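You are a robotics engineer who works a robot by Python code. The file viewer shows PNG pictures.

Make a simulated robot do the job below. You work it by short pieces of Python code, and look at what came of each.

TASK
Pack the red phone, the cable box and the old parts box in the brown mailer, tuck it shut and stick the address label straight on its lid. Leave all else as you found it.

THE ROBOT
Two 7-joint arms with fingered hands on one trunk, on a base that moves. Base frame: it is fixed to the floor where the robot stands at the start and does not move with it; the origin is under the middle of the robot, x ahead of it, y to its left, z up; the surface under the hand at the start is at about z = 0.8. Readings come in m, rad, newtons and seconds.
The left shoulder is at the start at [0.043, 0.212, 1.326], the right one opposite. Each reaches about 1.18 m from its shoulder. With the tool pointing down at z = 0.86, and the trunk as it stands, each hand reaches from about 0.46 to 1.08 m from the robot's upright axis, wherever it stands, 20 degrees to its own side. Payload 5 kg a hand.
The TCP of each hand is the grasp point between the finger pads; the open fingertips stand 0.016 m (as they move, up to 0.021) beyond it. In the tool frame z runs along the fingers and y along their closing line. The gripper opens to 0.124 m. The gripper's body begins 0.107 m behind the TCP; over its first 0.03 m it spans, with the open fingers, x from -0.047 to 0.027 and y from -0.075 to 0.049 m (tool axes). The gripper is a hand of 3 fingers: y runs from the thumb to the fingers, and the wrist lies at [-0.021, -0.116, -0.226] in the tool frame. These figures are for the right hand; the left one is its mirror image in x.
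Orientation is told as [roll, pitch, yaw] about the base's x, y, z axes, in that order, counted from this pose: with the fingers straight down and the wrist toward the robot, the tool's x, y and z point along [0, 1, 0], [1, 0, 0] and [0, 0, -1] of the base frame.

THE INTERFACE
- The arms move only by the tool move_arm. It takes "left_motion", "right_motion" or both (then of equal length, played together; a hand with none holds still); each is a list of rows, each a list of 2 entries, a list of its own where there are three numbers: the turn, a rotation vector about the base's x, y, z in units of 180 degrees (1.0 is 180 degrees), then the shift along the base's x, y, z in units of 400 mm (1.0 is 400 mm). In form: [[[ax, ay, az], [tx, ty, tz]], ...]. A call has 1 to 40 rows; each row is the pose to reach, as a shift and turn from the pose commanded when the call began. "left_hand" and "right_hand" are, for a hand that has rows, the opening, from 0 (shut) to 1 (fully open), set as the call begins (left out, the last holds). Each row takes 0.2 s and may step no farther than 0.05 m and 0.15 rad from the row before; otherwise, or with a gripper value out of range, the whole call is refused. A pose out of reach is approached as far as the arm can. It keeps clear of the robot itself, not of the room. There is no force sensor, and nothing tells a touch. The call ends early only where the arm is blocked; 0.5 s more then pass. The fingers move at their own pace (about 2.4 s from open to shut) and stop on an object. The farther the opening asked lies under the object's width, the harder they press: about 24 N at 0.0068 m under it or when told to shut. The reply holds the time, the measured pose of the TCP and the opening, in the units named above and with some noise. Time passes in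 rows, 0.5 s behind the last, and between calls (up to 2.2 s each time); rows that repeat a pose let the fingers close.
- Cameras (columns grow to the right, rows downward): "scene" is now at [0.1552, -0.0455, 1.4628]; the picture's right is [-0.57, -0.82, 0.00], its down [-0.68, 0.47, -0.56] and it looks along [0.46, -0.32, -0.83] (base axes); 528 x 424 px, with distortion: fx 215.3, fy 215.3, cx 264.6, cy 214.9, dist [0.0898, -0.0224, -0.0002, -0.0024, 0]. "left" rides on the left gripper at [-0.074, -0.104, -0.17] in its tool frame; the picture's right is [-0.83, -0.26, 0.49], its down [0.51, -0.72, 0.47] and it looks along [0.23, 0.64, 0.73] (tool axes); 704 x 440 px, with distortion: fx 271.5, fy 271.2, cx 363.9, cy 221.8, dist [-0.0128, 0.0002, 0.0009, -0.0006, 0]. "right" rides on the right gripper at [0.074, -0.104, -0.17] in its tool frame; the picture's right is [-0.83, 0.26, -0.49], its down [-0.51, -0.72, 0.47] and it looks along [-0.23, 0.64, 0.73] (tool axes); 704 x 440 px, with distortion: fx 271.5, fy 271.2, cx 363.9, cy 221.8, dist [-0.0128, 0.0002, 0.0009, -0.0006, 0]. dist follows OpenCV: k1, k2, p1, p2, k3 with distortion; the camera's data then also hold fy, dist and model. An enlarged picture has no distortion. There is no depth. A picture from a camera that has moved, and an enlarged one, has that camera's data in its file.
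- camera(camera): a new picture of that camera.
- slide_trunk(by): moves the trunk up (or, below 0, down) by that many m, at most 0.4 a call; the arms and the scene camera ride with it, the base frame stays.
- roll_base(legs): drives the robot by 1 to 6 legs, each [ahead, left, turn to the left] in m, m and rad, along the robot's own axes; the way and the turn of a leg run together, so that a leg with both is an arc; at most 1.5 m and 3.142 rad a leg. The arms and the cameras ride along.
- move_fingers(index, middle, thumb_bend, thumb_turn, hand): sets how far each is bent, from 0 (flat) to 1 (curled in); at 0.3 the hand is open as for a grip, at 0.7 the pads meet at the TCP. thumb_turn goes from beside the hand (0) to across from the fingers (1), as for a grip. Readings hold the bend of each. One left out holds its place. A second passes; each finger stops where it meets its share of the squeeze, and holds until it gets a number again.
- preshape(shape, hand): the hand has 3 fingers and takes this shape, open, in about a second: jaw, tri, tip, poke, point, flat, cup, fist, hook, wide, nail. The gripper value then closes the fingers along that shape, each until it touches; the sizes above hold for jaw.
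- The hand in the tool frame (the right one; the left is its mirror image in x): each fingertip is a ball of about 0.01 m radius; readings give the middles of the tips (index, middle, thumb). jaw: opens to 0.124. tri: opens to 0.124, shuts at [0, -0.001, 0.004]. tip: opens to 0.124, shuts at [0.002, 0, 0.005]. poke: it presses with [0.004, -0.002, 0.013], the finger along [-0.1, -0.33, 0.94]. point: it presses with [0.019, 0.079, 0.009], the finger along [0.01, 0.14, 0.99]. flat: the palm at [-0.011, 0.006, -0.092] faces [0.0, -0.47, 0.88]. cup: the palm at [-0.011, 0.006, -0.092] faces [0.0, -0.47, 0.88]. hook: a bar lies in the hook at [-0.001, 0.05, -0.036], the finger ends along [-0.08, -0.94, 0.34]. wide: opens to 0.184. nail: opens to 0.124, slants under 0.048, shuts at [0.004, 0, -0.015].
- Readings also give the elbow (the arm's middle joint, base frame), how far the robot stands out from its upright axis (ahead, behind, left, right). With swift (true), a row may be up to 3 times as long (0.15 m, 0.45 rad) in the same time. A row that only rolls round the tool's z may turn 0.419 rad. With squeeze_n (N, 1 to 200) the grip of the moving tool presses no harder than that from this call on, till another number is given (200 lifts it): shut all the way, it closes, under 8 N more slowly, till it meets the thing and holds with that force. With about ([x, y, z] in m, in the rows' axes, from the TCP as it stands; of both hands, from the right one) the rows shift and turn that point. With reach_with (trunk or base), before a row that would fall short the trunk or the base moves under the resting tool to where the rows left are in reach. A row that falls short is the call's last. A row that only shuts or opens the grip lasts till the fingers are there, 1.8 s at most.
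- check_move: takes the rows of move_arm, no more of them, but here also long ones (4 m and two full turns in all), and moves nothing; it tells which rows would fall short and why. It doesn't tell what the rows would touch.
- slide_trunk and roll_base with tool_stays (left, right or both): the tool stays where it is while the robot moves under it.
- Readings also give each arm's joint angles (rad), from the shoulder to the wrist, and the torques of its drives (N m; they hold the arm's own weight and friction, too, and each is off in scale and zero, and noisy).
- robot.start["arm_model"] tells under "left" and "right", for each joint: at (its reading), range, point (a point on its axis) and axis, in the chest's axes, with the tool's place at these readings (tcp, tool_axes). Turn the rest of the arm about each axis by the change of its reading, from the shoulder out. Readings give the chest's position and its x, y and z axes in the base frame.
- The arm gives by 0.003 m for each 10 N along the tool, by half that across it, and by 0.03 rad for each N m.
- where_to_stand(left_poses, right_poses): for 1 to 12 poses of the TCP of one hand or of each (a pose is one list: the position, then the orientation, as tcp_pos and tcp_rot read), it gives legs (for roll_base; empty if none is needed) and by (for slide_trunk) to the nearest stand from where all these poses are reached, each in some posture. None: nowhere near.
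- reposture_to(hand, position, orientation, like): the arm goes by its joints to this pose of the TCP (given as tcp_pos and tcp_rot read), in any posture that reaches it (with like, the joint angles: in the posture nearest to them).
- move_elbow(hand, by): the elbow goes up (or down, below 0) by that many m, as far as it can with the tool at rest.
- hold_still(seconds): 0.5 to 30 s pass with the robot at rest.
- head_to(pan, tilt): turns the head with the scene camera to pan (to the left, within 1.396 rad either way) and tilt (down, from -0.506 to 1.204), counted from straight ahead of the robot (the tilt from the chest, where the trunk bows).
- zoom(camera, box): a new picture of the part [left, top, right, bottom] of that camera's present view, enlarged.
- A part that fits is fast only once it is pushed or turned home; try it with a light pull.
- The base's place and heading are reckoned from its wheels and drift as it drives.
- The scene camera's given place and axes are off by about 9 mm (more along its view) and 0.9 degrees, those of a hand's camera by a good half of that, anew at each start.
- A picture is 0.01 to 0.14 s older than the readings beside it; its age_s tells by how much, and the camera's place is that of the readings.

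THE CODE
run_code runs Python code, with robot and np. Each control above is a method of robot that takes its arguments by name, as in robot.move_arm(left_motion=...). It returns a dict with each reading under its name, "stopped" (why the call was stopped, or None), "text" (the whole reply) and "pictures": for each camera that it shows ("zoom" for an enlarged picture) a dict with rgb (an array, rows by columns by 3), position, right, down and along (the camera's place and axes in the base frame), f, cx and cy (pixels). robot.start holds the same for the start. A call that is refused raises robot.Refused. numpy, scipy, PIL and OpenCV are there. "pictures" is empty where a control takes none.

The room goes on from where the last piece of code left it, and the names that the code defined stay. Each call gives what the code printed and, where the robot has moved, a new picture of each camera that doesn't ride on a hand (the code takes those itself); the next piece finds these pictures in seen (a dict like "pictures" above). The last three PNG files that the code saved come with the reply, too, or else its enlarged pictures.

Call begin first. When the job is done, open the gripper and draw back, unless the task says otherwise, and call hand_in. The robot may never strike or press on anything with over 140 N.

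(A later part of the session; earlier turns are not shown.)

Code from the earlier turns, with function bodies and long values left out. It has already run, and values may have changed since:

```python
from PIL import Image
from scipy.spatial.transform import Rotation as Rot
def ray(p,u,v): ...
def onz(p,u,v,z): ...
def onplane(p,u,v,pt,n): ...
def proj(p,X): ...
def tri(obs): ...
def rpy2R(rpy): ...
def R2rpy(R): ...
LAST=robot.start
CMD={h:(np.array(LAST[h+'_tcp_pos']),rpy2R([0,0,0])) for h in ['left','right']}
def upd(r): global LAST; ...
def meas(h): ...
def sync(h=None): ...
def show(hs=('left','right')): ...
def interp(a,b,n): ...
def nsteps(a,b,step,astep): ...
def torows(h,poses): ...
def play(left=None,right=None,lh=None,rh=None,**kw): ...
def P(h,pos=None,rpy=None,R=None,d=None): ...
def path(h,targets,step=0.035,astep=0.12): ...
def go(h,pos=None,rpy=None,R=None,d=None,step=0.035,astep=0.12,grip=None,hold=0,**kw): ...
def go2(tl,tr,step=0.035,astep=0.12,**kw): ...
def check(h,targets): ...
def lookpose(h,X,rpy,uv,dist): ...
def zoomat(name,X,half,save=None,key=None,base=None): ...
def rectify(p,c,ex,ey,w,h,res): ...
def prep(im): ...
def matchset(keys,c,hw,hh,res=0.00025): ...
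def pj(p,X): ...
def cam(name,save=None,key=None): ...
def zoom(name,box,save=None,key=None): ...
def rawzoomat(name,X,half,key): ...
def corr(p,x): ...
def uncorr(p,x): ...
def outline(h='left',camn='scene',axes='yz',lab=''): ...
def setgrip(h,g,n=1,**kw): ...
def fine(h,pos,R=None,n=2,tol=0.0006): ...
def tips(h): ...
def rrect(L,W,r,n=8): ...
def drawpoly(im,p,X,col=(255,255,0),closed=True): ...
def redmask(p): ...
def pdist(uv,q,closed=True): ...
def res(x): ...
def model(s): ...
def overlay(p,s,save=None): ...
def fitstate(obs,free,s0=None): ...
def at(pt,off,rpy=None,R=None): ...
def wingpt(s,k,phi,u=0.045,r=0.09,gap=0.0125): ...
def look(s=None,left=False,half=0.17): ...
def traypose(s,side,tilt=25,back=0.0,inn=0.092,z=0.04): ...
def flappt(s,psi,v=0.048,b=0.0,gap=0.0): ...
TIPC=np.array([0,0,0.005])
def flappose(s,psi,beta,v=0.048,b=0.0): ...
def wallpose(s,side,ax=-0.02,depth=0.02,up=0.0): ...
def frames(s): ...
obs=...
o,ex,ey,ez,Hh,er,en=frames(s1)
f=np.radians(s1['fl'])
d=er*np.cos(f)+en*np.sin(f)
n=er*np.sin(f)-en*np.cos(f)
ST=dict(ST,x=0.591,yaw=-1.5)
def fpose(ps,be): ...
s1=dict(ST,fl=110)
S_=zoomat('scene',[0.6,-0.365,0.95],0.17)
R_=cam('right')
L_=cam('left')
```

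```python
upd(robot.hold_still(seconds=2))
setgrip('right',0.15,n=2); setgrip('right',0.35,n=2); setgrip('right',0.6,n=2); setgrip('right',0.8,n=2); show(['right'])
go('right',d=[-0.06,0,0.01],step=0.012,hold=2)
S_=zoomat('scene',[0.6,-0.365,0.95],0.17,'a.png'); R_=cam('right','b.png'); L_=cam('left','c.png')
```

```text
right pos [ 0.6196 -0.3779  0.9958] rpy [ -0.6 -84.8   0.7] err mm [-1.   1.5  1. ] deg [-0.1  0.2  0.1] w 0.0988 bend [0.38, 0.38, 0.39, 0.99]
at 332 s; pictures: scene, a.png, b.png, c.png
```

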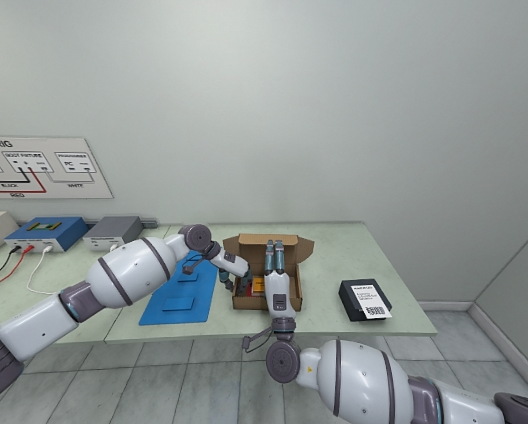

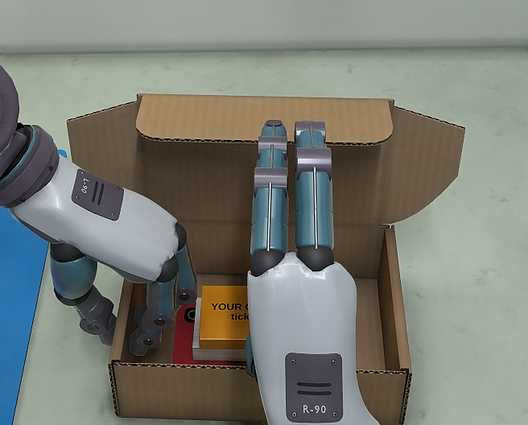

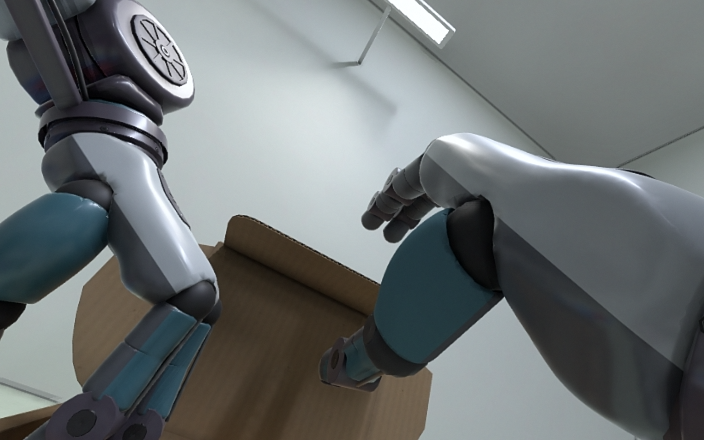

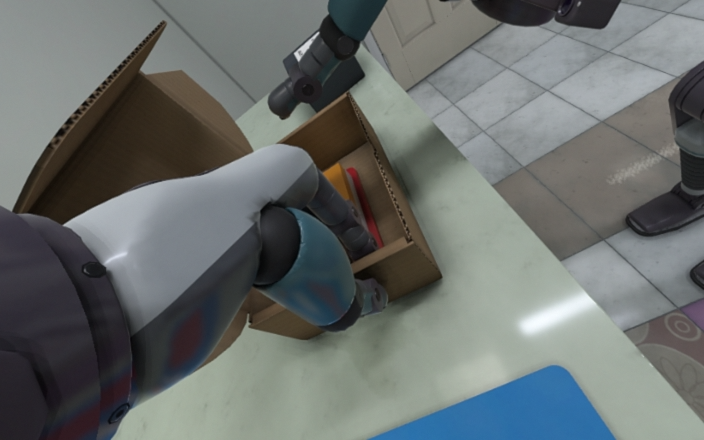

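```python
obs=[(S_,'top',0,109,362),(S_,'bot',0,116,416),(S_,'top',1,411,370),(S_,'top',2,394,225),(S_,'lid',1,137,94),(S_,'lid',2,394,99),(S_,'wl',1,66,119),(S_,'wr',1,465,127),(S_,'wr',2,457,175),(S_,'fl',None,200,141),(S_,'fl',None,350,144),
(R_,'lid',1,221,243),(R_,'wr',1,431,373),(R_,'fl',None,310,247),(L_,'top',1,349,94),(L_,'top',0,414,240),(L_,'wr',1,182,70),(L_,'fl',None,110,80)]
s1=fitstate(obs,['x','y','z','yaw','th','fl','wl','wr'],dict(ST,z=0,fl=80))
overlay(S_,s1,'a.png');overlay(R_,s1,'b.png');overlay(L_,s1,'c.png')
```

```text
{'x': 0.5895, 'y': -0.3623, 'yaw': -2.3193, 'th': 91.7441, 'wl': -2.1884, 'wr': -1.4411, 'fl': 84.526, 'z': 0.0031} rms 1.73
at 332 s; pictures: a.png, b.png, c.png
```

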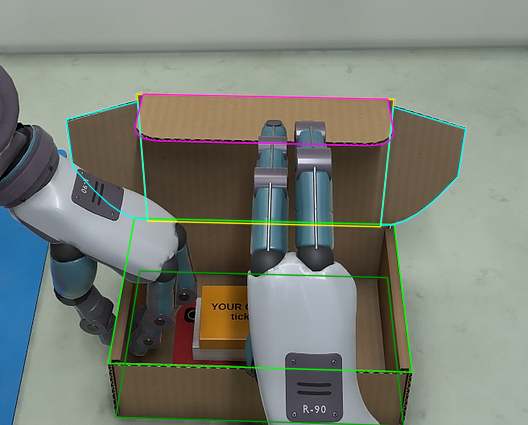

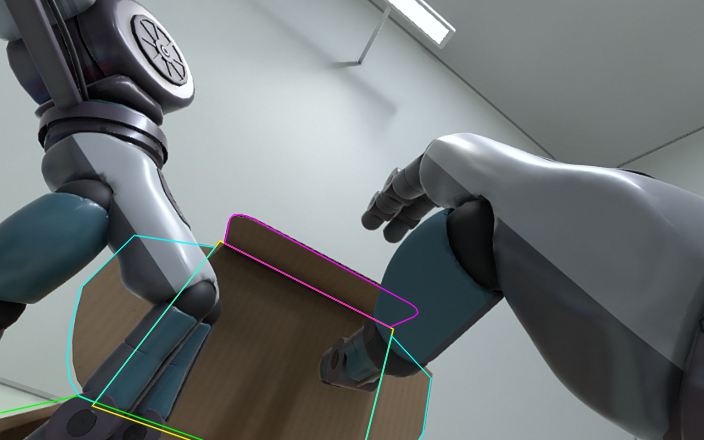

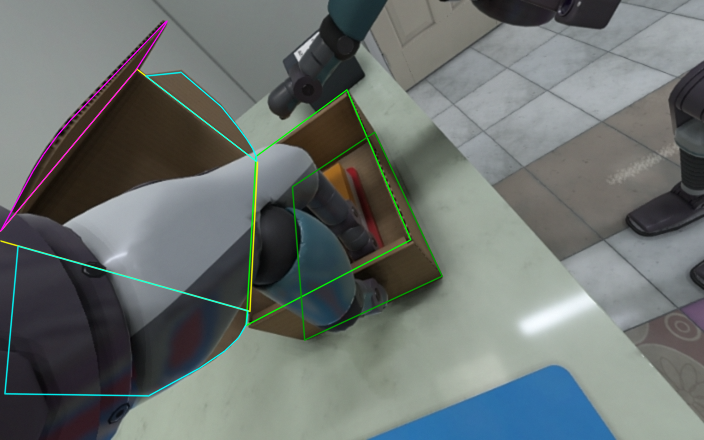

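```python
ST=dict(s1,z=0.0)
setgrip('left',0.3,n=3); go('left',d=[0,0,0.07],step=0.015)
go('right',d=[-0.04,0,0.03])
def wingpose(s,side,phi,beta,u=0.046,r=0.088,tilt=15,inw=0.0,back=0.0):
    sg=1 if side=='left' else -1; k='wl' if sg==1 else 'wr'
    o,ex,ey,ez,Hh,er,en=frames(s)
    p,R=at(wingpt(s,k,phi,u,r,0.0)-sg*ey*inw,TIPC+[0,0,back],[-sg*(90-tilt),0,s['yaw']+sg*beta]); return (p,R)
SEQ=[(0,0,0),(8,12,0.003),(18,25,0.005),(30,37,0.005),(45,48,0.005),(60,57,0.004),(78,64,0.003),(95,68,0.003)]
for side in ['left','right']:
    t=[wingpose(ST,side,f,b,inw=i) for f,b,i in SEQ]
    print(t[0][0],t[-1][0],'wrist',t[-1][0]+t[-1][1]@[0.021 if side=='left' else -0.021,-0.116,-0.226])
    via=P('left',[0.56,-0.12,1.0],rpy=[-40,0,-30]) if side=='left' else P('right',[0.54,-0.58,1.04],rpy=[45,-35,0])
    check(side,[via,wingpose(ST,side,0,0,back=0.06)]+t)
```

```text
[ 0.6723 -0.2096  0.9593] [ 0.6197 -0.2636  0.9606] wrist [ 0.3681 -0.2772  0.9989]
every row is in reach
left fingertips at the last pose, as now bent (base frame): [[0.638, -0.24, 0.968], [0.632, -0.237, 0.946], [0.61, -0.291, 0.961]]
[ 0.6596 -0.5211  0.9593] [ 0.6117 -0.463   0.9606] wrist [ 0.3619 -0.4292  0.9989]
every row is in reach
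right fingertips at the last pose, as now bent (base frame): [[0.638, -0.515, 0.968], [0.632, -0.517, 0.945], [0.595, -0.404, 0.961]]
at 336 s; pictures: scene
```

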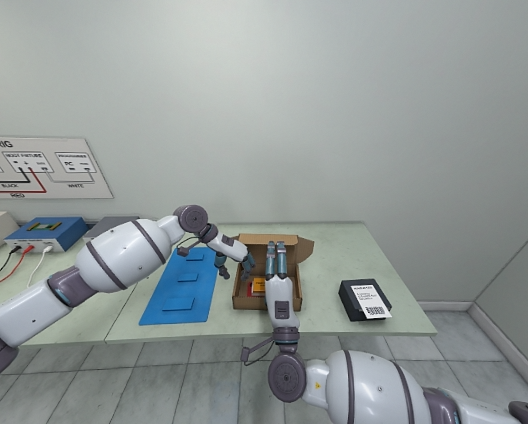

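```python
go2(P('left',[0.55,-0.15,0.99]),P('right',[0.50,-0.55,1.05]))
go2(P('left',[0.58,-0.11,1.0],rpy=[-40,0,-30]),P('right',[0.55,-0.62,1.04],rpy=[45,-35,0]),lh=0.35,rh=0.35)
go2(wingpose(ST,'left',0,0,back=0.065),wingpose(ST,'right',0,0,back=0.065),step=0.02); upd(robot.hold_still(seconds=0.5)); show(); print(LAST['left_elbow'],LAST['right_elbow'])
V=look(left=True)
for k,f in zip(V,['a.png','b.png','c.png']): Image.fromarray(V[k]['rgb']).save(f)
```

```text
left pos [ 0.677  -0.1451  0.9761] rpy [-75.1  -0.3  -2.5] err mm [2.2 1.8 0. ] deg [-0.1 -0.3 -0.2] w 0.042 bend [0.56, 0.56, 0.57, 1.0]
right pos [ 0.6571 -0.5842  0.9772] rpy [75.1 -0.1 -2.4] err mm [ 0.  -0.4  1.1] deg [ 0.1 -0.1 -0.1] w 0.0447 bend [0.56, 0.56, 0.55, 1.0]
[0.1479, 0.2047, 1.0504] [0.1238, -0.9454, 1.1064]
at 345 s; pictures: scene, a.png, b.png, c.png
```

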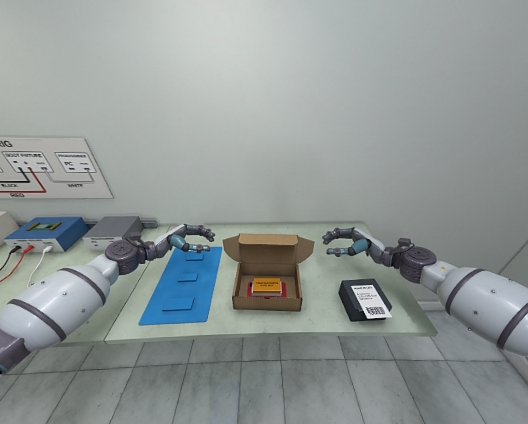

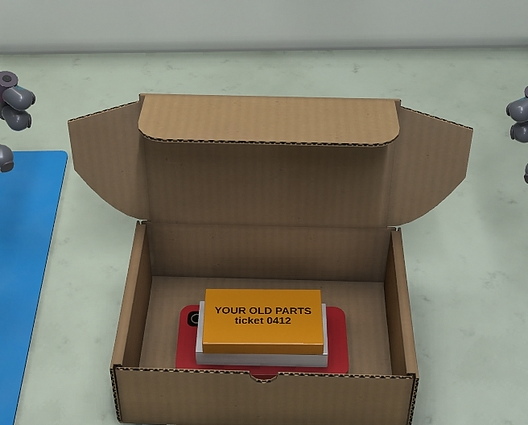

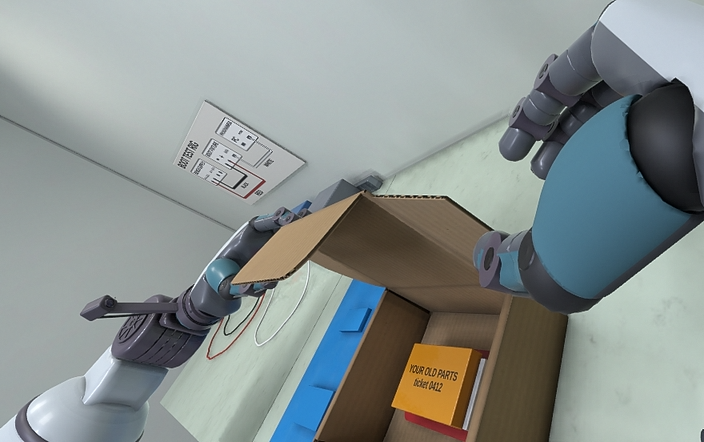

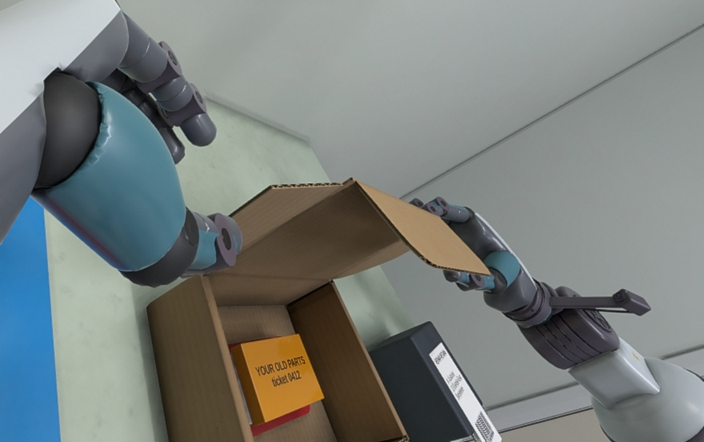

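```python
S_,R_,L_=V['S'],V['R'],V['L']
obs=[(S_,'top',0,111,366),(S_,'bot',0,118,421),(S_,'top',1,418,376),(S_,'top',2,401,228),(S_,'top',3,136,222),(S_,'lid',1,140,94),(S_,'lid',2,400,99),(S_,'wl',1,68,121),(S_,'wl',2,76,170),(S_,'wr',1,472,128),(S_,'wr',2,465,177),(S_,'fl',None,200,143),(S_,'fl',None,350,146),
(R_,'lid',2,362,192),(R_,'wr',1,447,197),(R_,'top',3,386,288),(R_,'fl',None,260,281),(L_,'lid',1,352,179),(L_,'wl',1,272,185),(L_,'top',2,331,280),(L_,'fl',None,465,271)]
ST=fitstate(obs,['x','y','yaw','th','fl','wl','wr'],ST)
go2(wingpose(ST,'left',0,0),wingpose(ST,'right',0,0),step=0.012)
fine('left',wingpose(ST,'left',0,0)[0],n=1); fine('right',wingpose(ST,'right',0,0)[0],n=1)
def grip2(l,r,n=4,**kw): return play(left=[CMD['left']]*n,right=[CMD['right']]*n,lh=l,rh=r,**kw)
grip2(0,0,squeeze_n=16); upd(robot.hold_still(seconds=0.6)); show()
V=look(left=True)
```

```text
{'x': 0.5922, 'y': -0.3629, 'yaw': -2.465, 'th': 91.0312, 'wl': -0.1847, 'wr': -2.8465, 'fl': 81.4927, 'z': 0.0} rms 2.45
left pos [ 0.6737 -0.2112  0.9569] rpy [-75.1  -0.3  -2.5] err mm [0.9 1.3 0.4] deg [-0.1 -0.3 -0.1] w 0.0 bend [0.7, 0.71, 0.69, 1.0]
right pos [ 0.6611 -0.5214  0.9602] rpy [75.1 -0.1 -2.4] err mm [0.6 1.4 1.7] deg [ 0.1 -0.1  0.1] w 0.0011 bend [0.71, 0.71, 0.68, 1.0]
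at 352 s; pictures: scene, a.png, b.png, c.png
```

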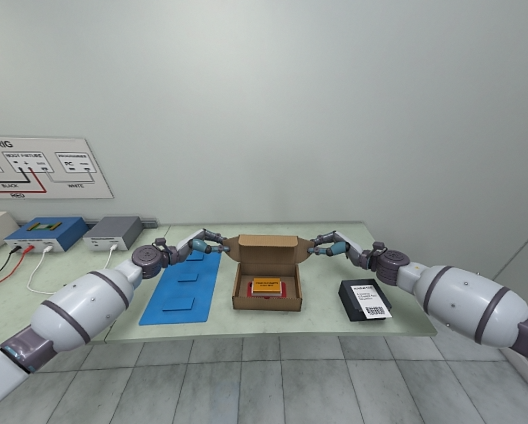

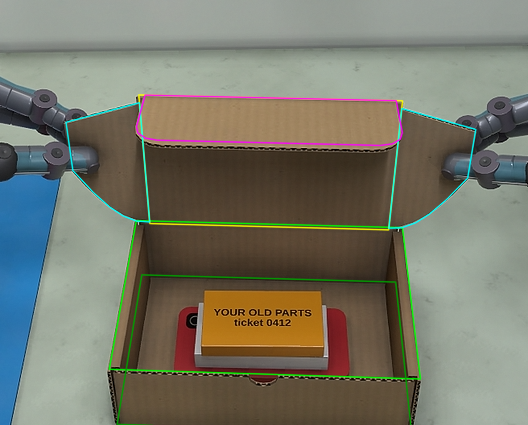

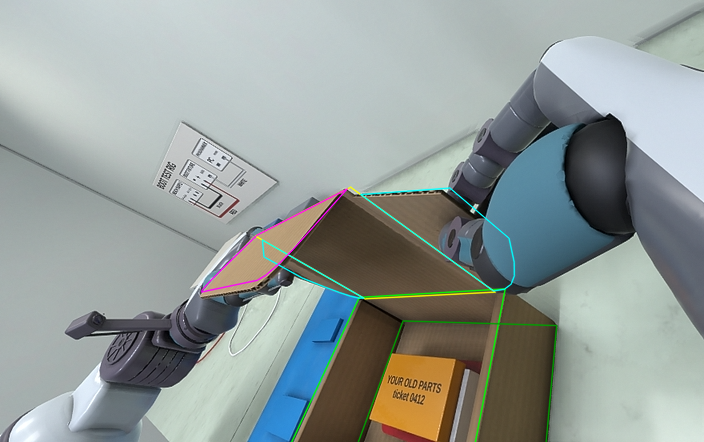

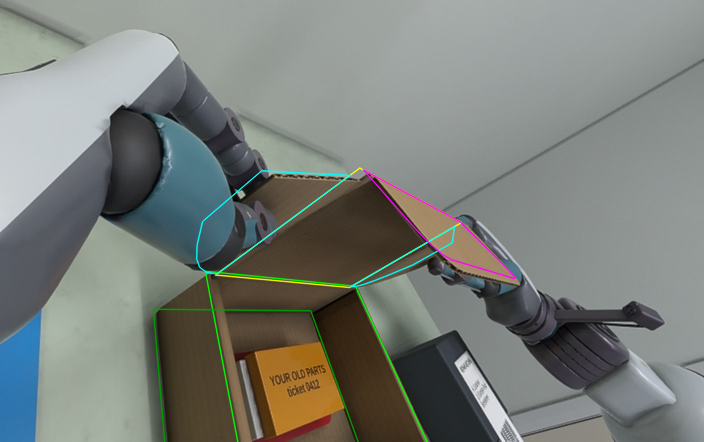

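```python
ST=dict(ST,th=90.5,fl=84.5)
def both(seq,s,step=0.003,astep=0.04):
    Ls=[];Rs=[];cl,cr=CMD['left'],CMD['right']
    for f,b,i in seq:
        tl,tr=wingpose(s,'left',f,b,inw=i),wingpose(s,'right',f,b,inw=i)
        n=max(nsteps(cl,tl,step,astep),nsteps(cr,tr,step,astep)); Ls+=interp(cl,tl,n);Rs+=interp(cr,tr,n);cl,cr=tl,tr
    play(left=Ls,right=Rs); upd(robot.hold_still(seconds=0.5)); show()
both(SEQ[1:3],ST); both(SEQ[3:5],ST)
V=look(dict(ST,wl=45,wr=45),left=True)
```

```text
left pos [ 0.657  -0.2118  0.9591] rpy [-74.9   0.   22.9] err mm [ 0.1  5.6 -0.3] deg [0.1 0.  0.3] w 0.0 bend [0.7, 0.7, 0.69, 1.0]
right pos [ 0.6439 -0.5161  0.9599] rpy [ 74.9  -0.2 -27.7] err mm [-0.2 -2.7  0.5] deg [-0.1 -0.1 -0.3] w 0.0014 bend [0.71, 0.71, 0.68, 1.0]
left pos [ 0.6375 -0.2254  0.9607] rpy [-74.8   0.1  46. ] err mm [1.  3.5 1.1] deg [0.1 0.2 0.4] w 0.0 bend [0.7, 0.71, 0.69, 1.0]
right pos [ 0.625  -0.5018  0.9607] rpy [ 75.1   0.1 -50.7] err mm [ 0.2 -1.6  1.1] deg [ 0.1 -0.  -0.2] w 0.0019 bend [0.71, 0.71, 0.68, 1.0]
at 359 s; pictures: scene, a.png, b.png, c.png
```

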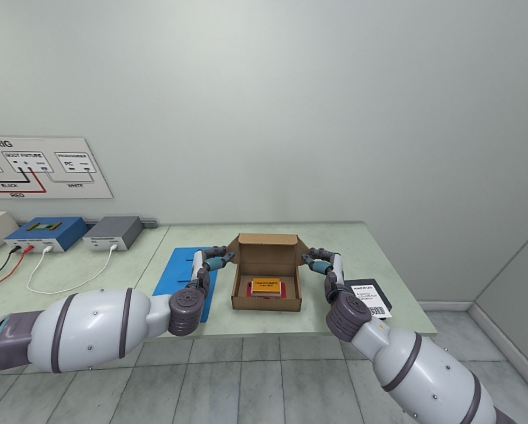

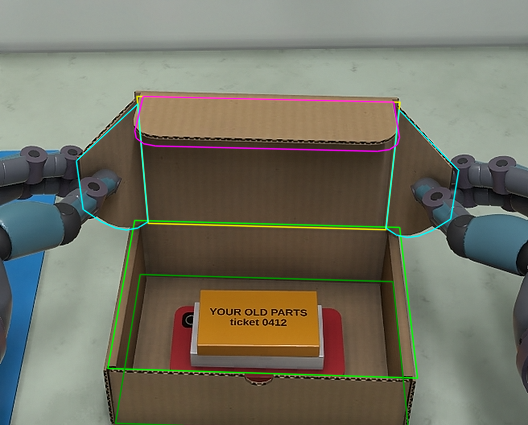

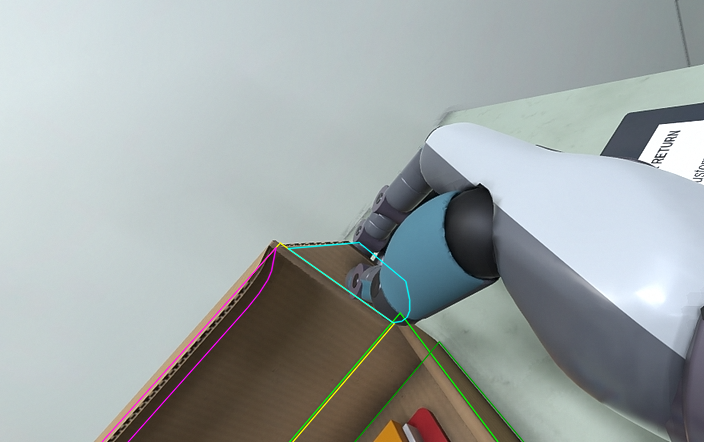

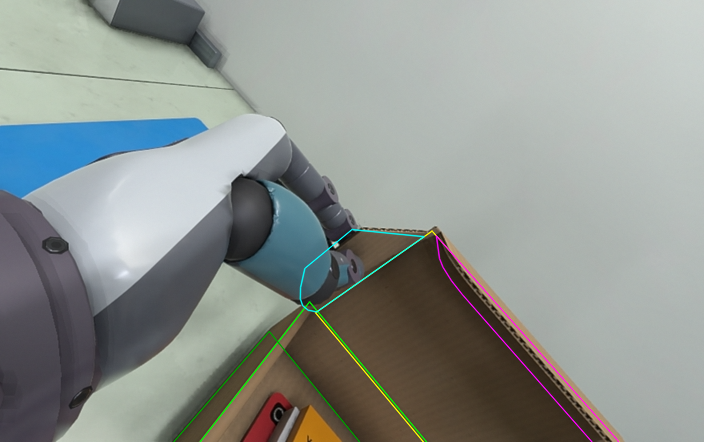

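```python
print(LAST['left_elbow'],LAST['right_elbow'])
both([(60,57,0.003),(78,64,0.002)],ST); print(LAST['left_elbow'],LAST['right_elbow'])
both([(95,67,0.002)],ST); print(LAST['left_elbow'],LAST['right_elbow'])
V=look(dict(ST,wl=95,wr=95),left=True)
```

```text
[0.2182, 0.2203, 1.1536] [0.0552, -0.8548, 0.9671]
left pos [ 0.6234 -0.2465  0.9597] rpy [-74.9  -0.1  61.9] err mm [1.  2.9 0. ] deg [ 0.1 -0.   0.4] w 0.0 bend [0.7, 0.71, 0.69, 1.0]
right pos [ 0.6117 -0.4783  0.9614] rpy [ 74.9   0.1 -66.8] err mm [-0.8  0.3  1.7] deg [ 0.   0.1 -0.3] w 0.0024 bend [0.71, 0.71, 0.68, 1.0]
[0.252, 0.1686, 1.112] [0.0531, -0.7689, 0.9091]
left pos [ 0.6219 -0.2577  0.9603] rpy [-74.8  -0.3  65.5] err mm [1.  5.5 0.6] deg [0.3 0.  1. ] w 0.0 bend [0.7, 0.71, 0.69, 1.0]
right pos [ 0.6114 -0.4691  0.9613] rpy [ 74.9  -0.3 -70.5] err mm [-0.8 -4.3  1.6] deg [-0.3  0.  -1. ] w 0.0027 bend [0.7, 0.71, 0.68, 1.0]
[0.2627, 0.1471, 1.0992] [0.0573, -0.7416, 0.8983]
at 363 s; pictures: scene, a.png, b.png, c.png
```

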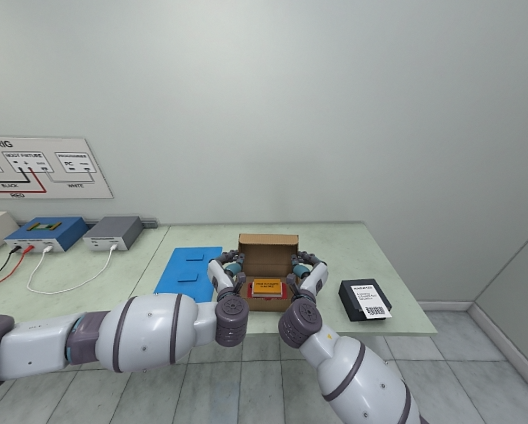

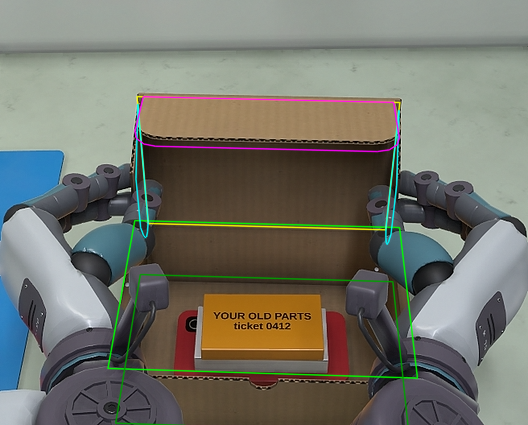

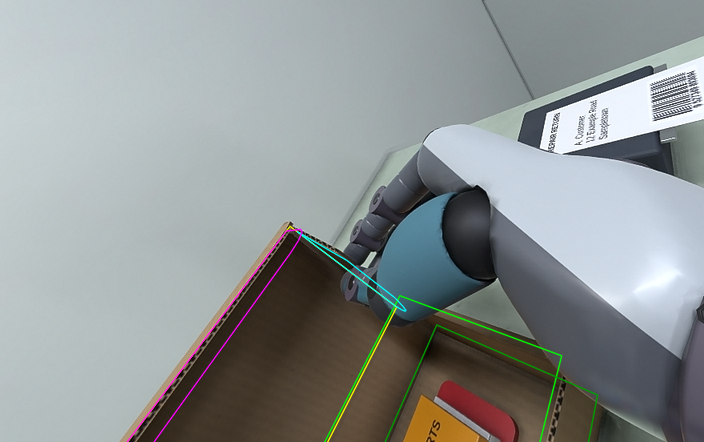

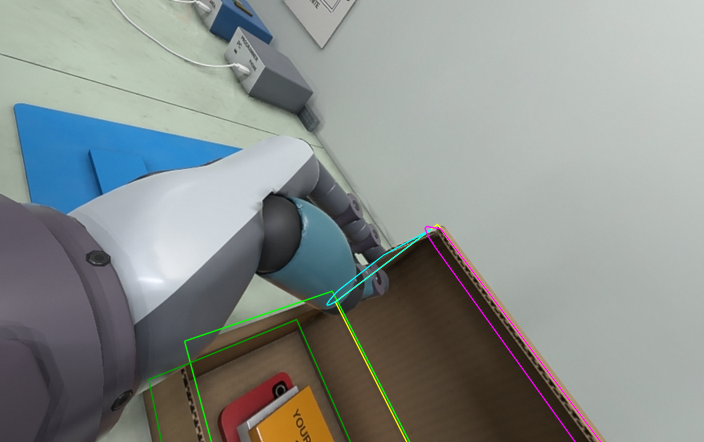

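```python
S_=zoomat('scene',[0.60,-0.363,0.91],0.15,'a.png'); R_=zoom('right',[220,190,480,400],'b.png'); L_=zoom('left',[230,190,490,400],'c.png')
```

```text
at 363 s; pictures: a.png, b.png, c.png
```

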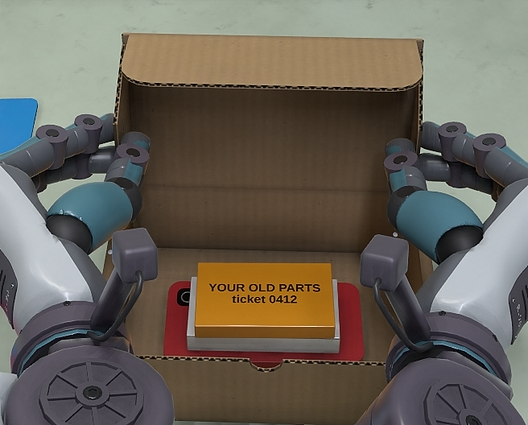

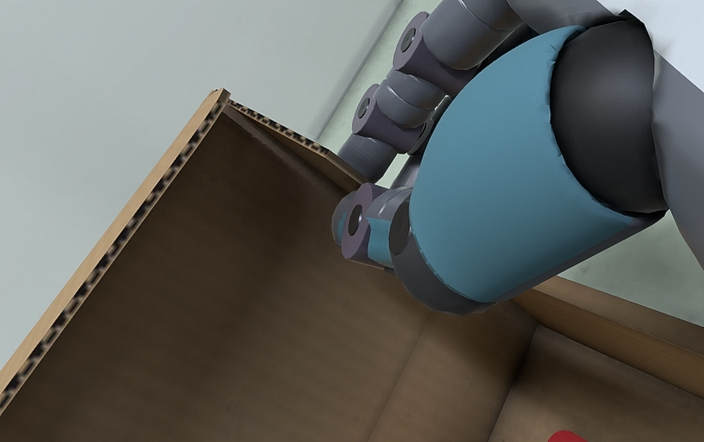

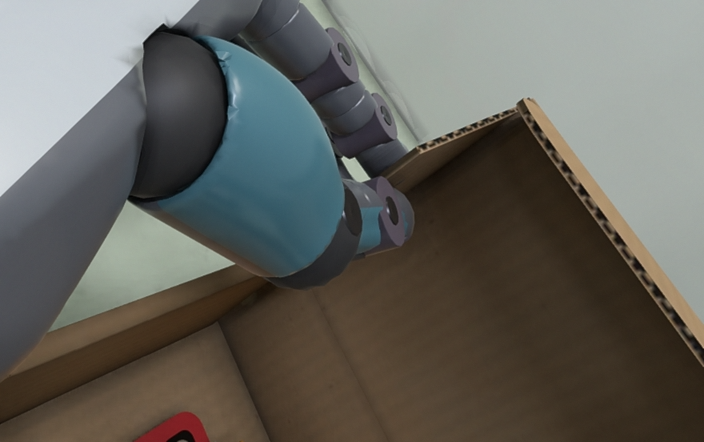

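```python
obs=[(S_,'lid',1,122,34),(S_,'lid',2,423,39),(S_,'wl',1,115,114),(S_,'wr',1,421,121),(S_,'fl',None,200,84),(S_,'fl',None,350,87),(S_,'top',None,170,359),(S_,'top',None,360,363),
(R_,'lid',2,222,90),(R_,'wr',1,329,152),(R_,'fl',None,120,243),(L_,'lid',1,526,99),(L_,'wl',1,416,151),(L_,'fl',None,620,245),(R_,'top',None,650,305),(L_,'top',None,150,295)]
s1=fitstate(obs,['x','y','yaw','th','fl','wl','wr'],dict(ST,wl=90,wr=90))
overlay(S_,s1,'a.png');overlay(R_,s1,'b.png');overlay(L_,s1,'c.png')
o,ex,ey,ez,Hh,er,en=frames(s1)
for h in ['left','right']: print(h,[(round(np.dot(t-Hh,en),4),round(np.dot(t-Hh,er),4),round(np.dot(t-Hh,ey),4)) for t in tips(h)])
```

```text
{'x': 0.5842, 'y': -0.3664, 'yaw': -1.8071, 'th': 96.4733, 'wl': 91.0281, 'wr': 95.6341, 'fl': 87.5008, 'z': 0.0} rms 3.81
left [(np.float64(0.0399), np.float64(0.0932), np.float64(0.1135)), (np.float64(0.0461), np.float64(0.0707), np.float64(0.1158)), (np.float64(0.0505), np.float64(0.0852), np.float64(0.0968))]
right [(np.float64(0.0453), np.float64(0.0941), np.float64(-0.1063)), (np.float64(0.0495), np.float64(0.0705), np.float64(-0.108)), (np.float64(0.0551), np.float64(0.0861), np.float64(-0.0882))]
at 363 s; pictures: a.png, b.png, c.png
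```

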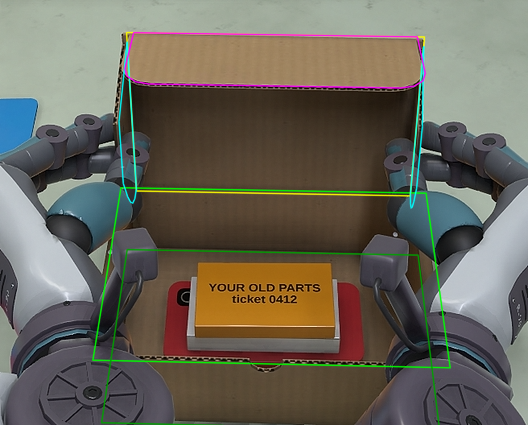

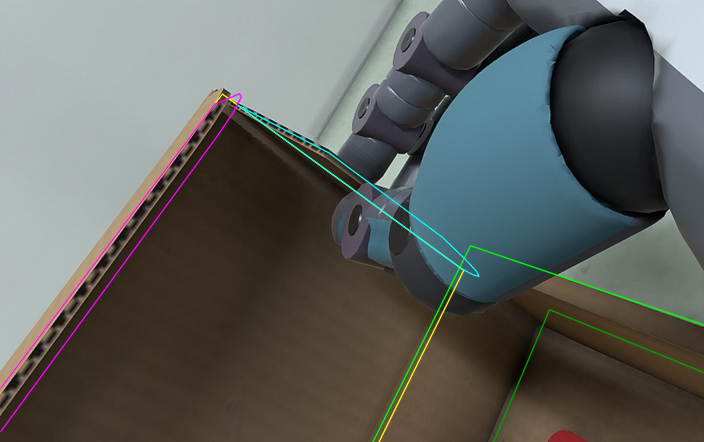

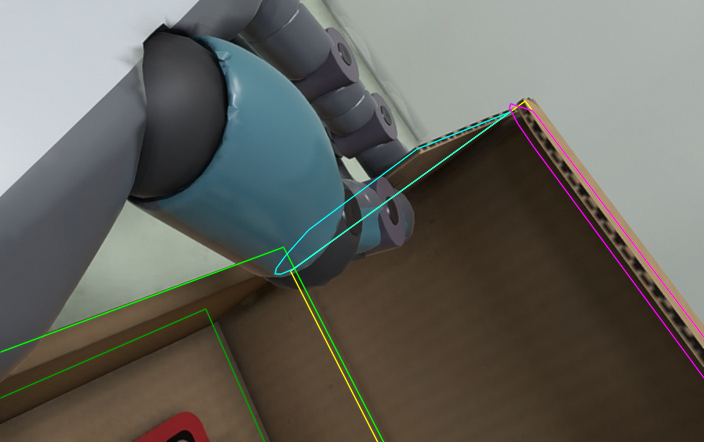

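```python
ST=dict(ST,x=0.588,y=-0.3635,yaw=-2.2,th=92,wl=92,wr=92,fl=80)
o,ex,ey,ez,Hh,er,en=frames(ST)
BASE={h:CMD[h] for h in ['left','right']}
def lidarc(h,dth,pitch=0.0,shrink=0.0):
    p,R=BASE[h]; pin=p+R@TIPC; Q=Rot.from_rotvec(-ey*np.radians(dth)).as_matrix()
    v=Q@(pin-Hh); v=v-ez*shrink; R2=Rot.from_rotvec(-ey*np.radians(pitch)).as_matrix()@R
    return (Hh+v-R2@TIPC,R2)
print(lidarc('left',20)[0]-BASE['left'][0])
def arc2(a,b,shrink=0.003,**kw):
    ds=np.arange(a+2,b+0.1,2.0)
    play(left=[lidarc('left',d,0.15*d,shrink) for d in ds],right=[lidarc('right',d,0.15*d,shrink) for d in ds],**kw); upd(robot.hold_still(seconds=0.5)); show()
arc2(0,20,squeeze_n=10)
V=look(dict(ST,th=72),left=True,half=0.15)
```

```text
[-0.0278  0.0011 -0.0191]
left pos [ 0.5927 -0.2564  0.9412] rpy [-78.4  -1.1  65.4] err mm [-0.3  5.7  3.9] deg [-0.4 -0.6  0.8] w 0.0 bend [0.68, 0.7, 0.69, 1.0]
right pos [ 0.5834 -0.4662  0.9412] rpy [ 78.1  -1.1 -70.1] err mm [-1.  -2.5  4.2] deg [ 0.1 -0.3 -0.6] w 0.0013 bend [0.7, 0.71, 0.68, 1.0]
at 366 s; pictures: scene, a.png, b.png, c.png
```

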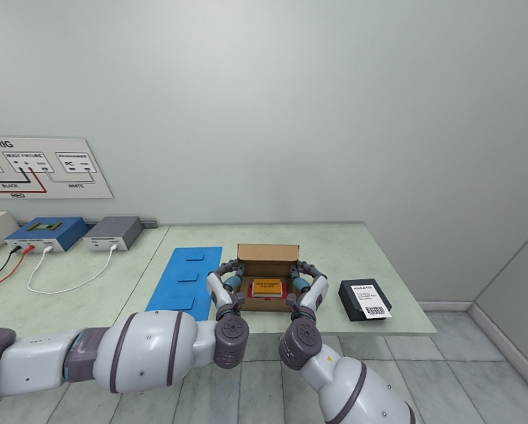

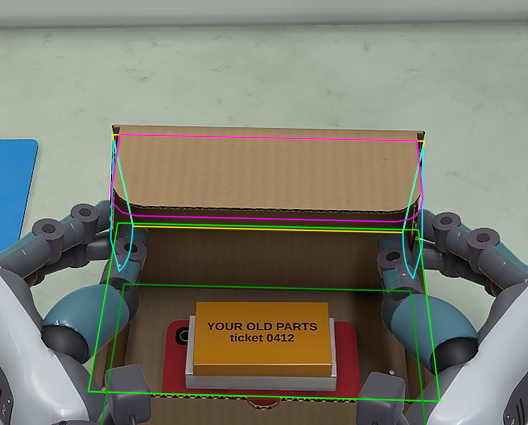

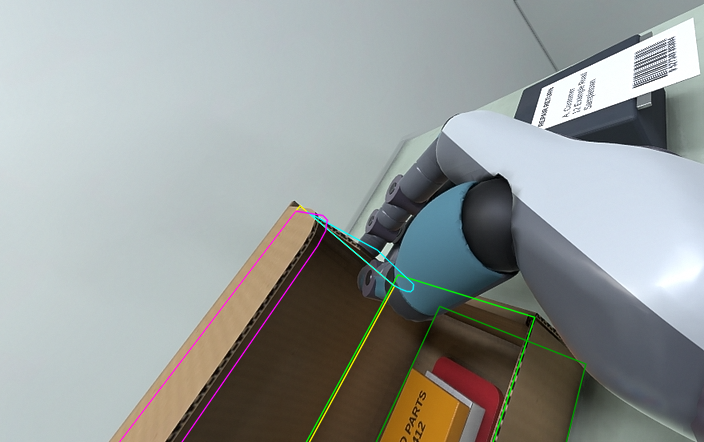

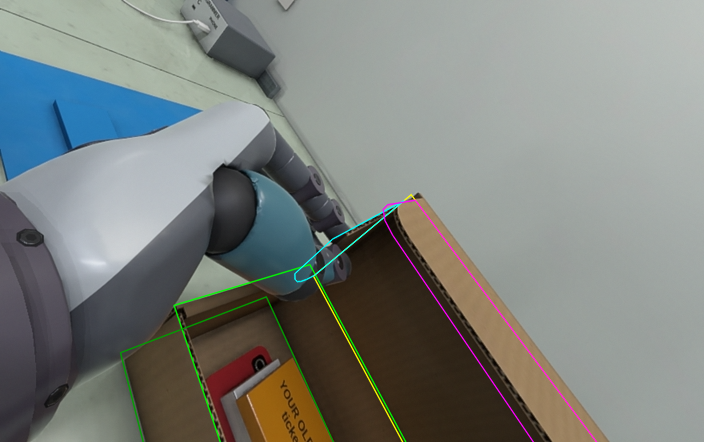

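```python
zoomat('scene',[0.625,-0.26,0.89],0.05,'a.png'); zoomat('scene',[0.62,-0.47,0.89],0.05,'b.png'); zoom('right',[260,190,480,380],'c.png')
```

```text
at 366 s; pictures: a.png, b.png, c.png
```

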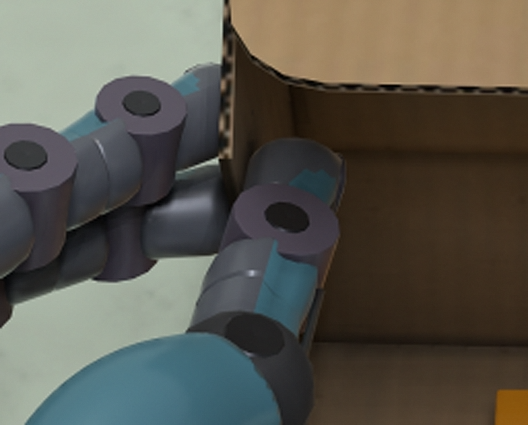

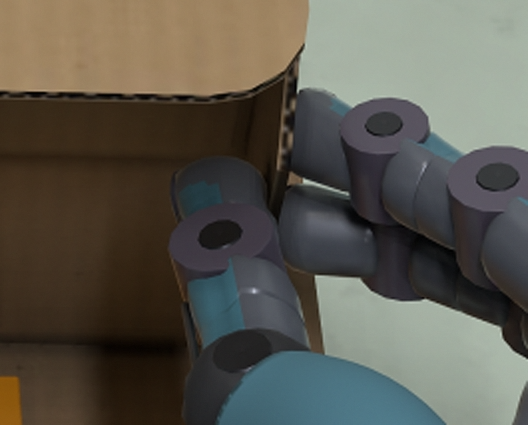

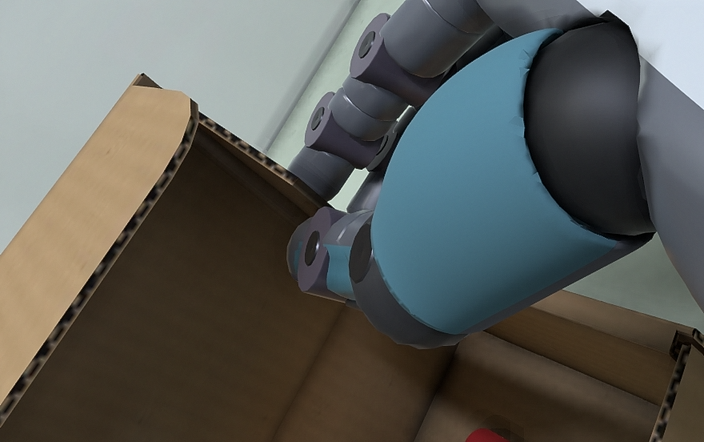

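```python
arc2(20,32,shrink=0.001); arc2(32,42,shrink=0.0)
print(tips('left'),tips('right'))
V=look(dict(ST,th=52),left=True,half=0.15)
```

```text
left pos [ 0.5796 -0.2569  0.9267] rpy [-79.9  -1.8  65.2] err mm [-0.5  4.7  3.2] deg [-0.2 -0.4  0.6] w 0.0 bend [0.68, 0.7, 0.69, 1.0]
right pos [ 0.57   -0.4644  0.9258] rpy [ 80.   -2.  -70.4] err mm [-1.5 -1.2  2.8] deg [ 0.1 -0.6 -0.8] w 0.0 bend [0.69, 0.7, 0.69, 1.0]
left pos [ 0.5723 -0.2554  0.9134] rpy [-81.1  -2.5  65.5] err mm [0.3 5.9 3.9] deg [-0.2 -0.3  0.8] w 0.0 bend [0.69, 0.7, 0.69, 1.0]
right pos [ 0.5624 -0.4649  0.9126] rpy [ 81.2  -2.6 -70.1] err mm [-1.2 -2.   3.7] deg [-0.  -0.5 -0.5] w 0.0008 bend [0.69, 0.71, 0.68, 1.0]
[[ 0.5813 -0.2525  0.9207]
 [ 0.5787 -0.2496  0.8979]
 [ 0.571  -0.2695  0.9123]] [[ 0.5707 -0.4713  0.9208]
 [ 0.5673 -0.4718  0.8974]
 [ 0.5607 -0.4503  0.9123]]
at 370 s; pictures: scene, a.png, b.png, c.png
```

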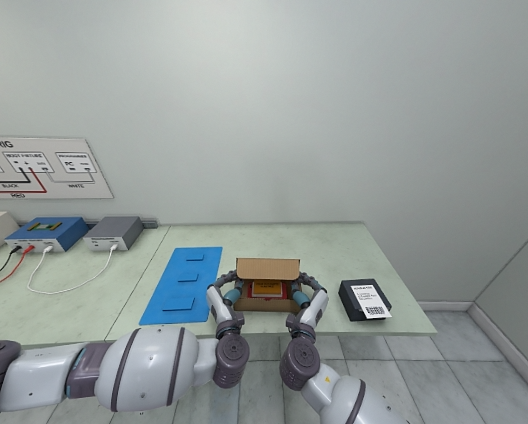

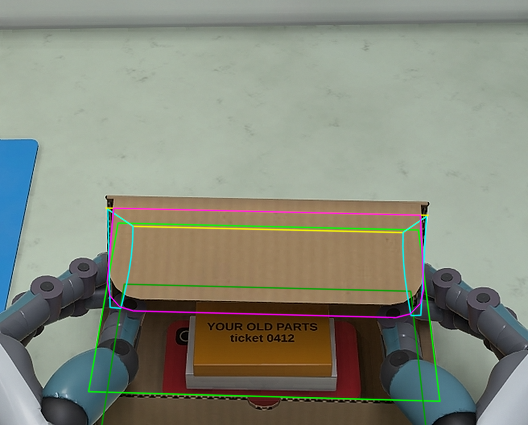

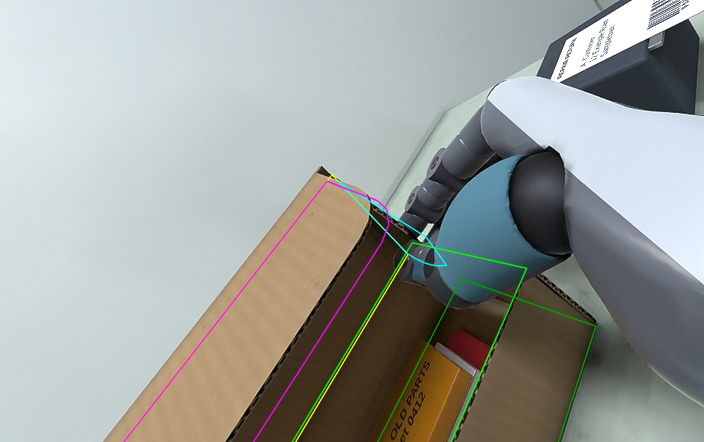

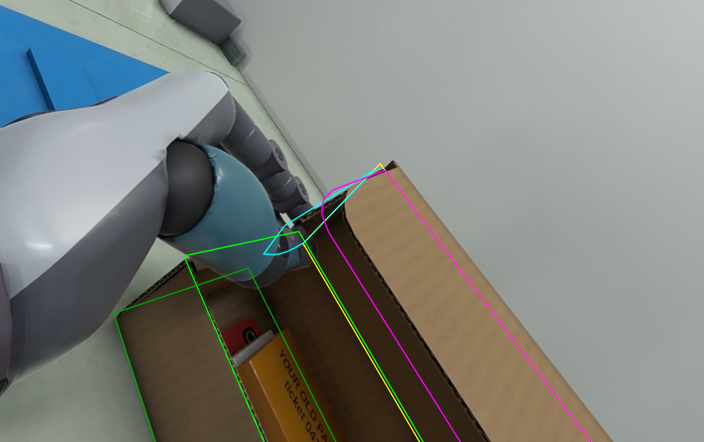

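```python
grip2(0.25,0.25,n=3); show()
go2(P('left',d=CMD['left'][1]@[0,0,-0.035]+[0,0.005,0.003]),P('right',d=CMD['right'][1]@[0,0,-0.035]+[0,-0.005,0.003]),step=0.01)
go2(P('left',d=[-0.04,0.04,0.01]),P('right',d=[-0.04,-0.04,0.01]),step=0.015)
VIEWL2=at([0.52,-0.16,0.97],TIPC,[-60,0,10]); VIEWR2=at([0.51,-0.56,0.99],TIPC,[55,0,-10])
go2(VIEWL2,VIEWR2,step=0.025); upd(robot.hold_still(seconds=0.5)); print(LAST['left_elbow'],LAST['right_elbow'])
V=look(left=True,half=0.15)
for k,f in zip(V,['a.png','b.png','c.png']): Image.fromarray(V[k]['rgb']).save(f)
```

```text
left pos [ 0.573  -0.2597  0.9112] rpy [-81.   -2.3  64.7] err mm [1.  1.6 1.7] deg [-0.2 -0.1  0.1] w 0.0305 bend [0.6, 0.6, 0.6, 1.0]
right pos [ 0.5641 -0.4631  0.911 ] rpy [ 80.8  -2.5 -69.9] err mm [ 0.5 -0.2  2.1] deg [-0.1 -0.1 -0.3] w 0.0317 bend [0.61, 0.6, 0.59, 1.0]
[0.1017, 0.3163, 1.2738] [0.0404, -1.0158, 1.2274]
at 378 s; pictures: scene, a.png, b.png, c.png
```

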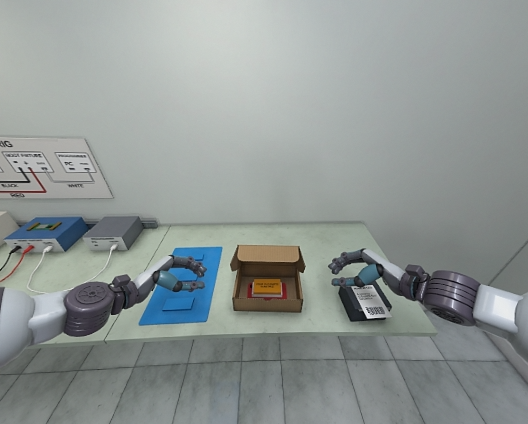

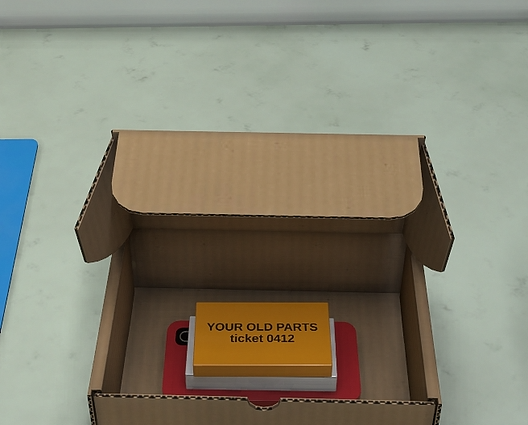

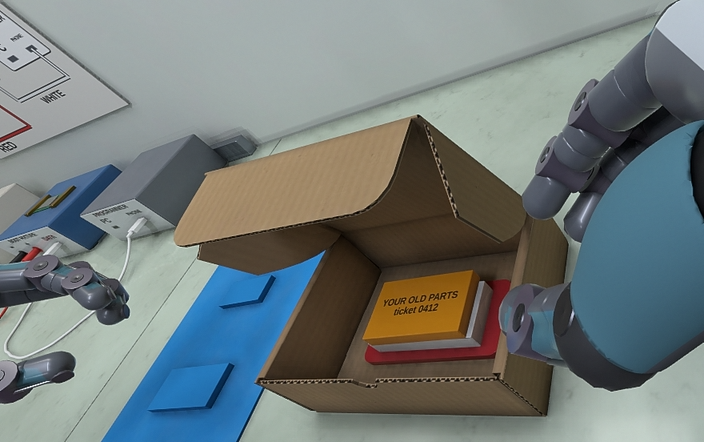

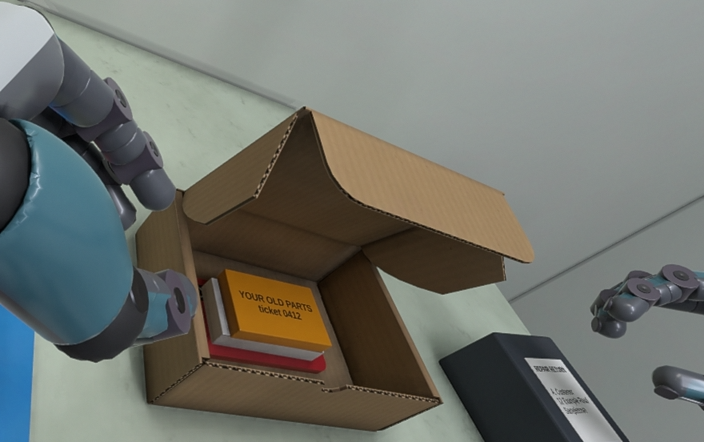

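```python
S_,R_,L_=V['S'],V['R'],V['L']
obs=[(S_,'top',0,88,391),(S_,'top',1,441,400),(S_,'lid',1,112,131),(S_,'lid',2,425,136),(S_,'wl',1,75,229),(S_,'wl',2,84,262),(S_,'wr',1,454,237),(S_,'wr',2,444,271),(S_,'fl',None,200,214),(S_,'fl',None,350,217),
(R_,'lid',2,417,116),(R_,'wr',1,457,217),(R_,'wr',2,502,243),(R_,'top',0,256,382),(R_,'top',1,503,380),(R_,'bot',1,547,416),(R_,'wl',1,197,258),(R_,'fl',None,280,227),
(L_,'lid',1,305,107),(L_,'wl',1,256,198),(L_,'wl',2,203,223),(L_,'top',1,442,402),(L_,'bot',0,146,403),(L_,'wr',1,505,280),(L_,'fl',None,440,229)]
ST=fitstate(obs,['x','y','yaw','th','fl','wl','wr'],dict(ST,wl=70,wr=70,th=73))
zoomat('left',[0.645,-0.255,0.875],0.035,'a.png');zoomat('right',[0.635,-0.47,0.875],0.035,'b.png'); overlay(L_,ST,'c.png')
```

```text
{'x': 0.5859, 'y': -0.3642, 'yaw': -1.7333, 'th': 74.2327, 'wl': 70.4455, 'wr': 73.9208, 'fl': 83.576, 'z': 0.0} rms 2.71
at 378 s; pictures: a.png, b.png, c.png
```

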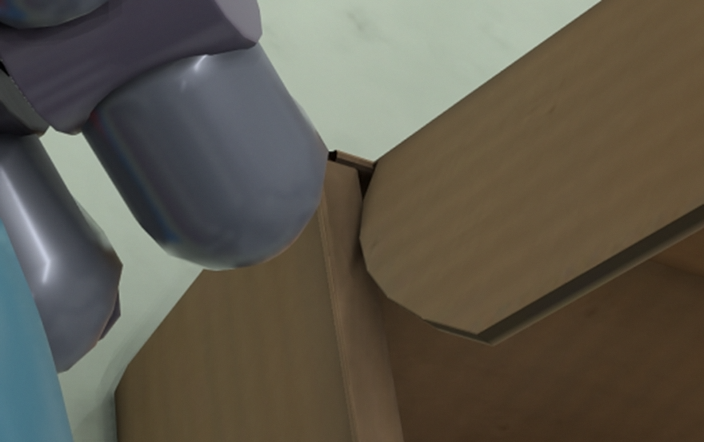

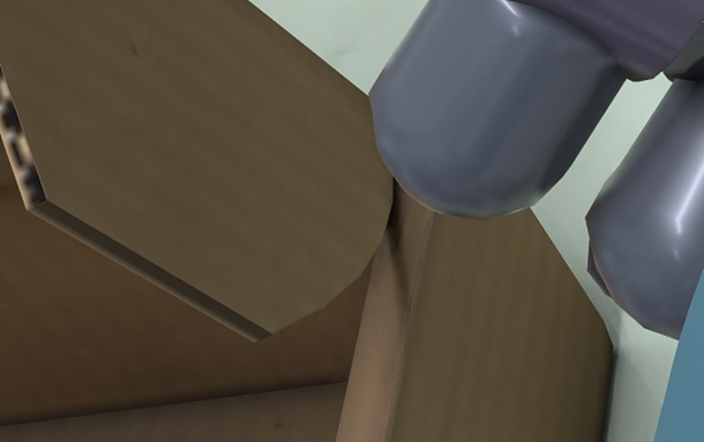

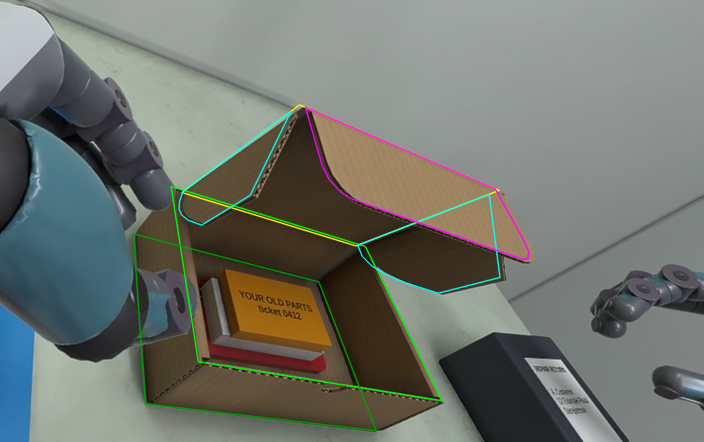

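```python
upd(robot.preshape(shape='point',hand='left')); upd(robot.preshape(shape='point',hand='right')); upd(robot.hold_still(seconds=0.8))
PT={h:np.array(LAST[h+'_fingertips'][0]) for h in ['left','right']}; print(PT)
def sidepose(s,h,phi,inw=0.0,u=0.032,r=0.108,dz=0.0):
    sg=1 if h=='left' else -1; o,ex,ey,ez,Hh,er,en=frames(s)
    return at(wingpt(s,'wl' if sg==1 else 'wr',phi,u,r,0.0118)-sg*ey*inw+ez*dz,PT[h],[-sg*60,0,s['yaw']])
for h in ['left','right']:
    print(sidepose(ST,h,72,-0.03)[0],sidepose(dict(ST,th=30),h,95)[0]); check(h,[sidepose(ST,h,72,-0.03),sidepose(ST,h,95),sidepose(dict(ST,th=50),h,95),sidepose(dict(ST,th=30),h,95)])
```

```text
{'left': array([-0.0184,  0.0775, -0.0003]), 'right': array([0.0193, 0.0787, 0.0004])}
[ 0.5321 -0.1974  0.9506] [ 0.476  -0.2379  0.8794]
every row is in reach
left fingertips at the last pose, as now bent (base frame): [[0.554, -0.249, 0.897], [0.47, -0.17, 0.903], [0.514, -0.222, 0.917]]
[ 0.5209 -0.5284  0.9501] [ 0.4674 -0.4846  0.879 ]
every row is in reach
right fingertips at the last pose, as now bent (base frame): [[0.545, -0.477, 0.896], [0.457, -0.551, 0.903], [0.504, -0.502, 0.916]]
at 382 s; pictures: scene
```

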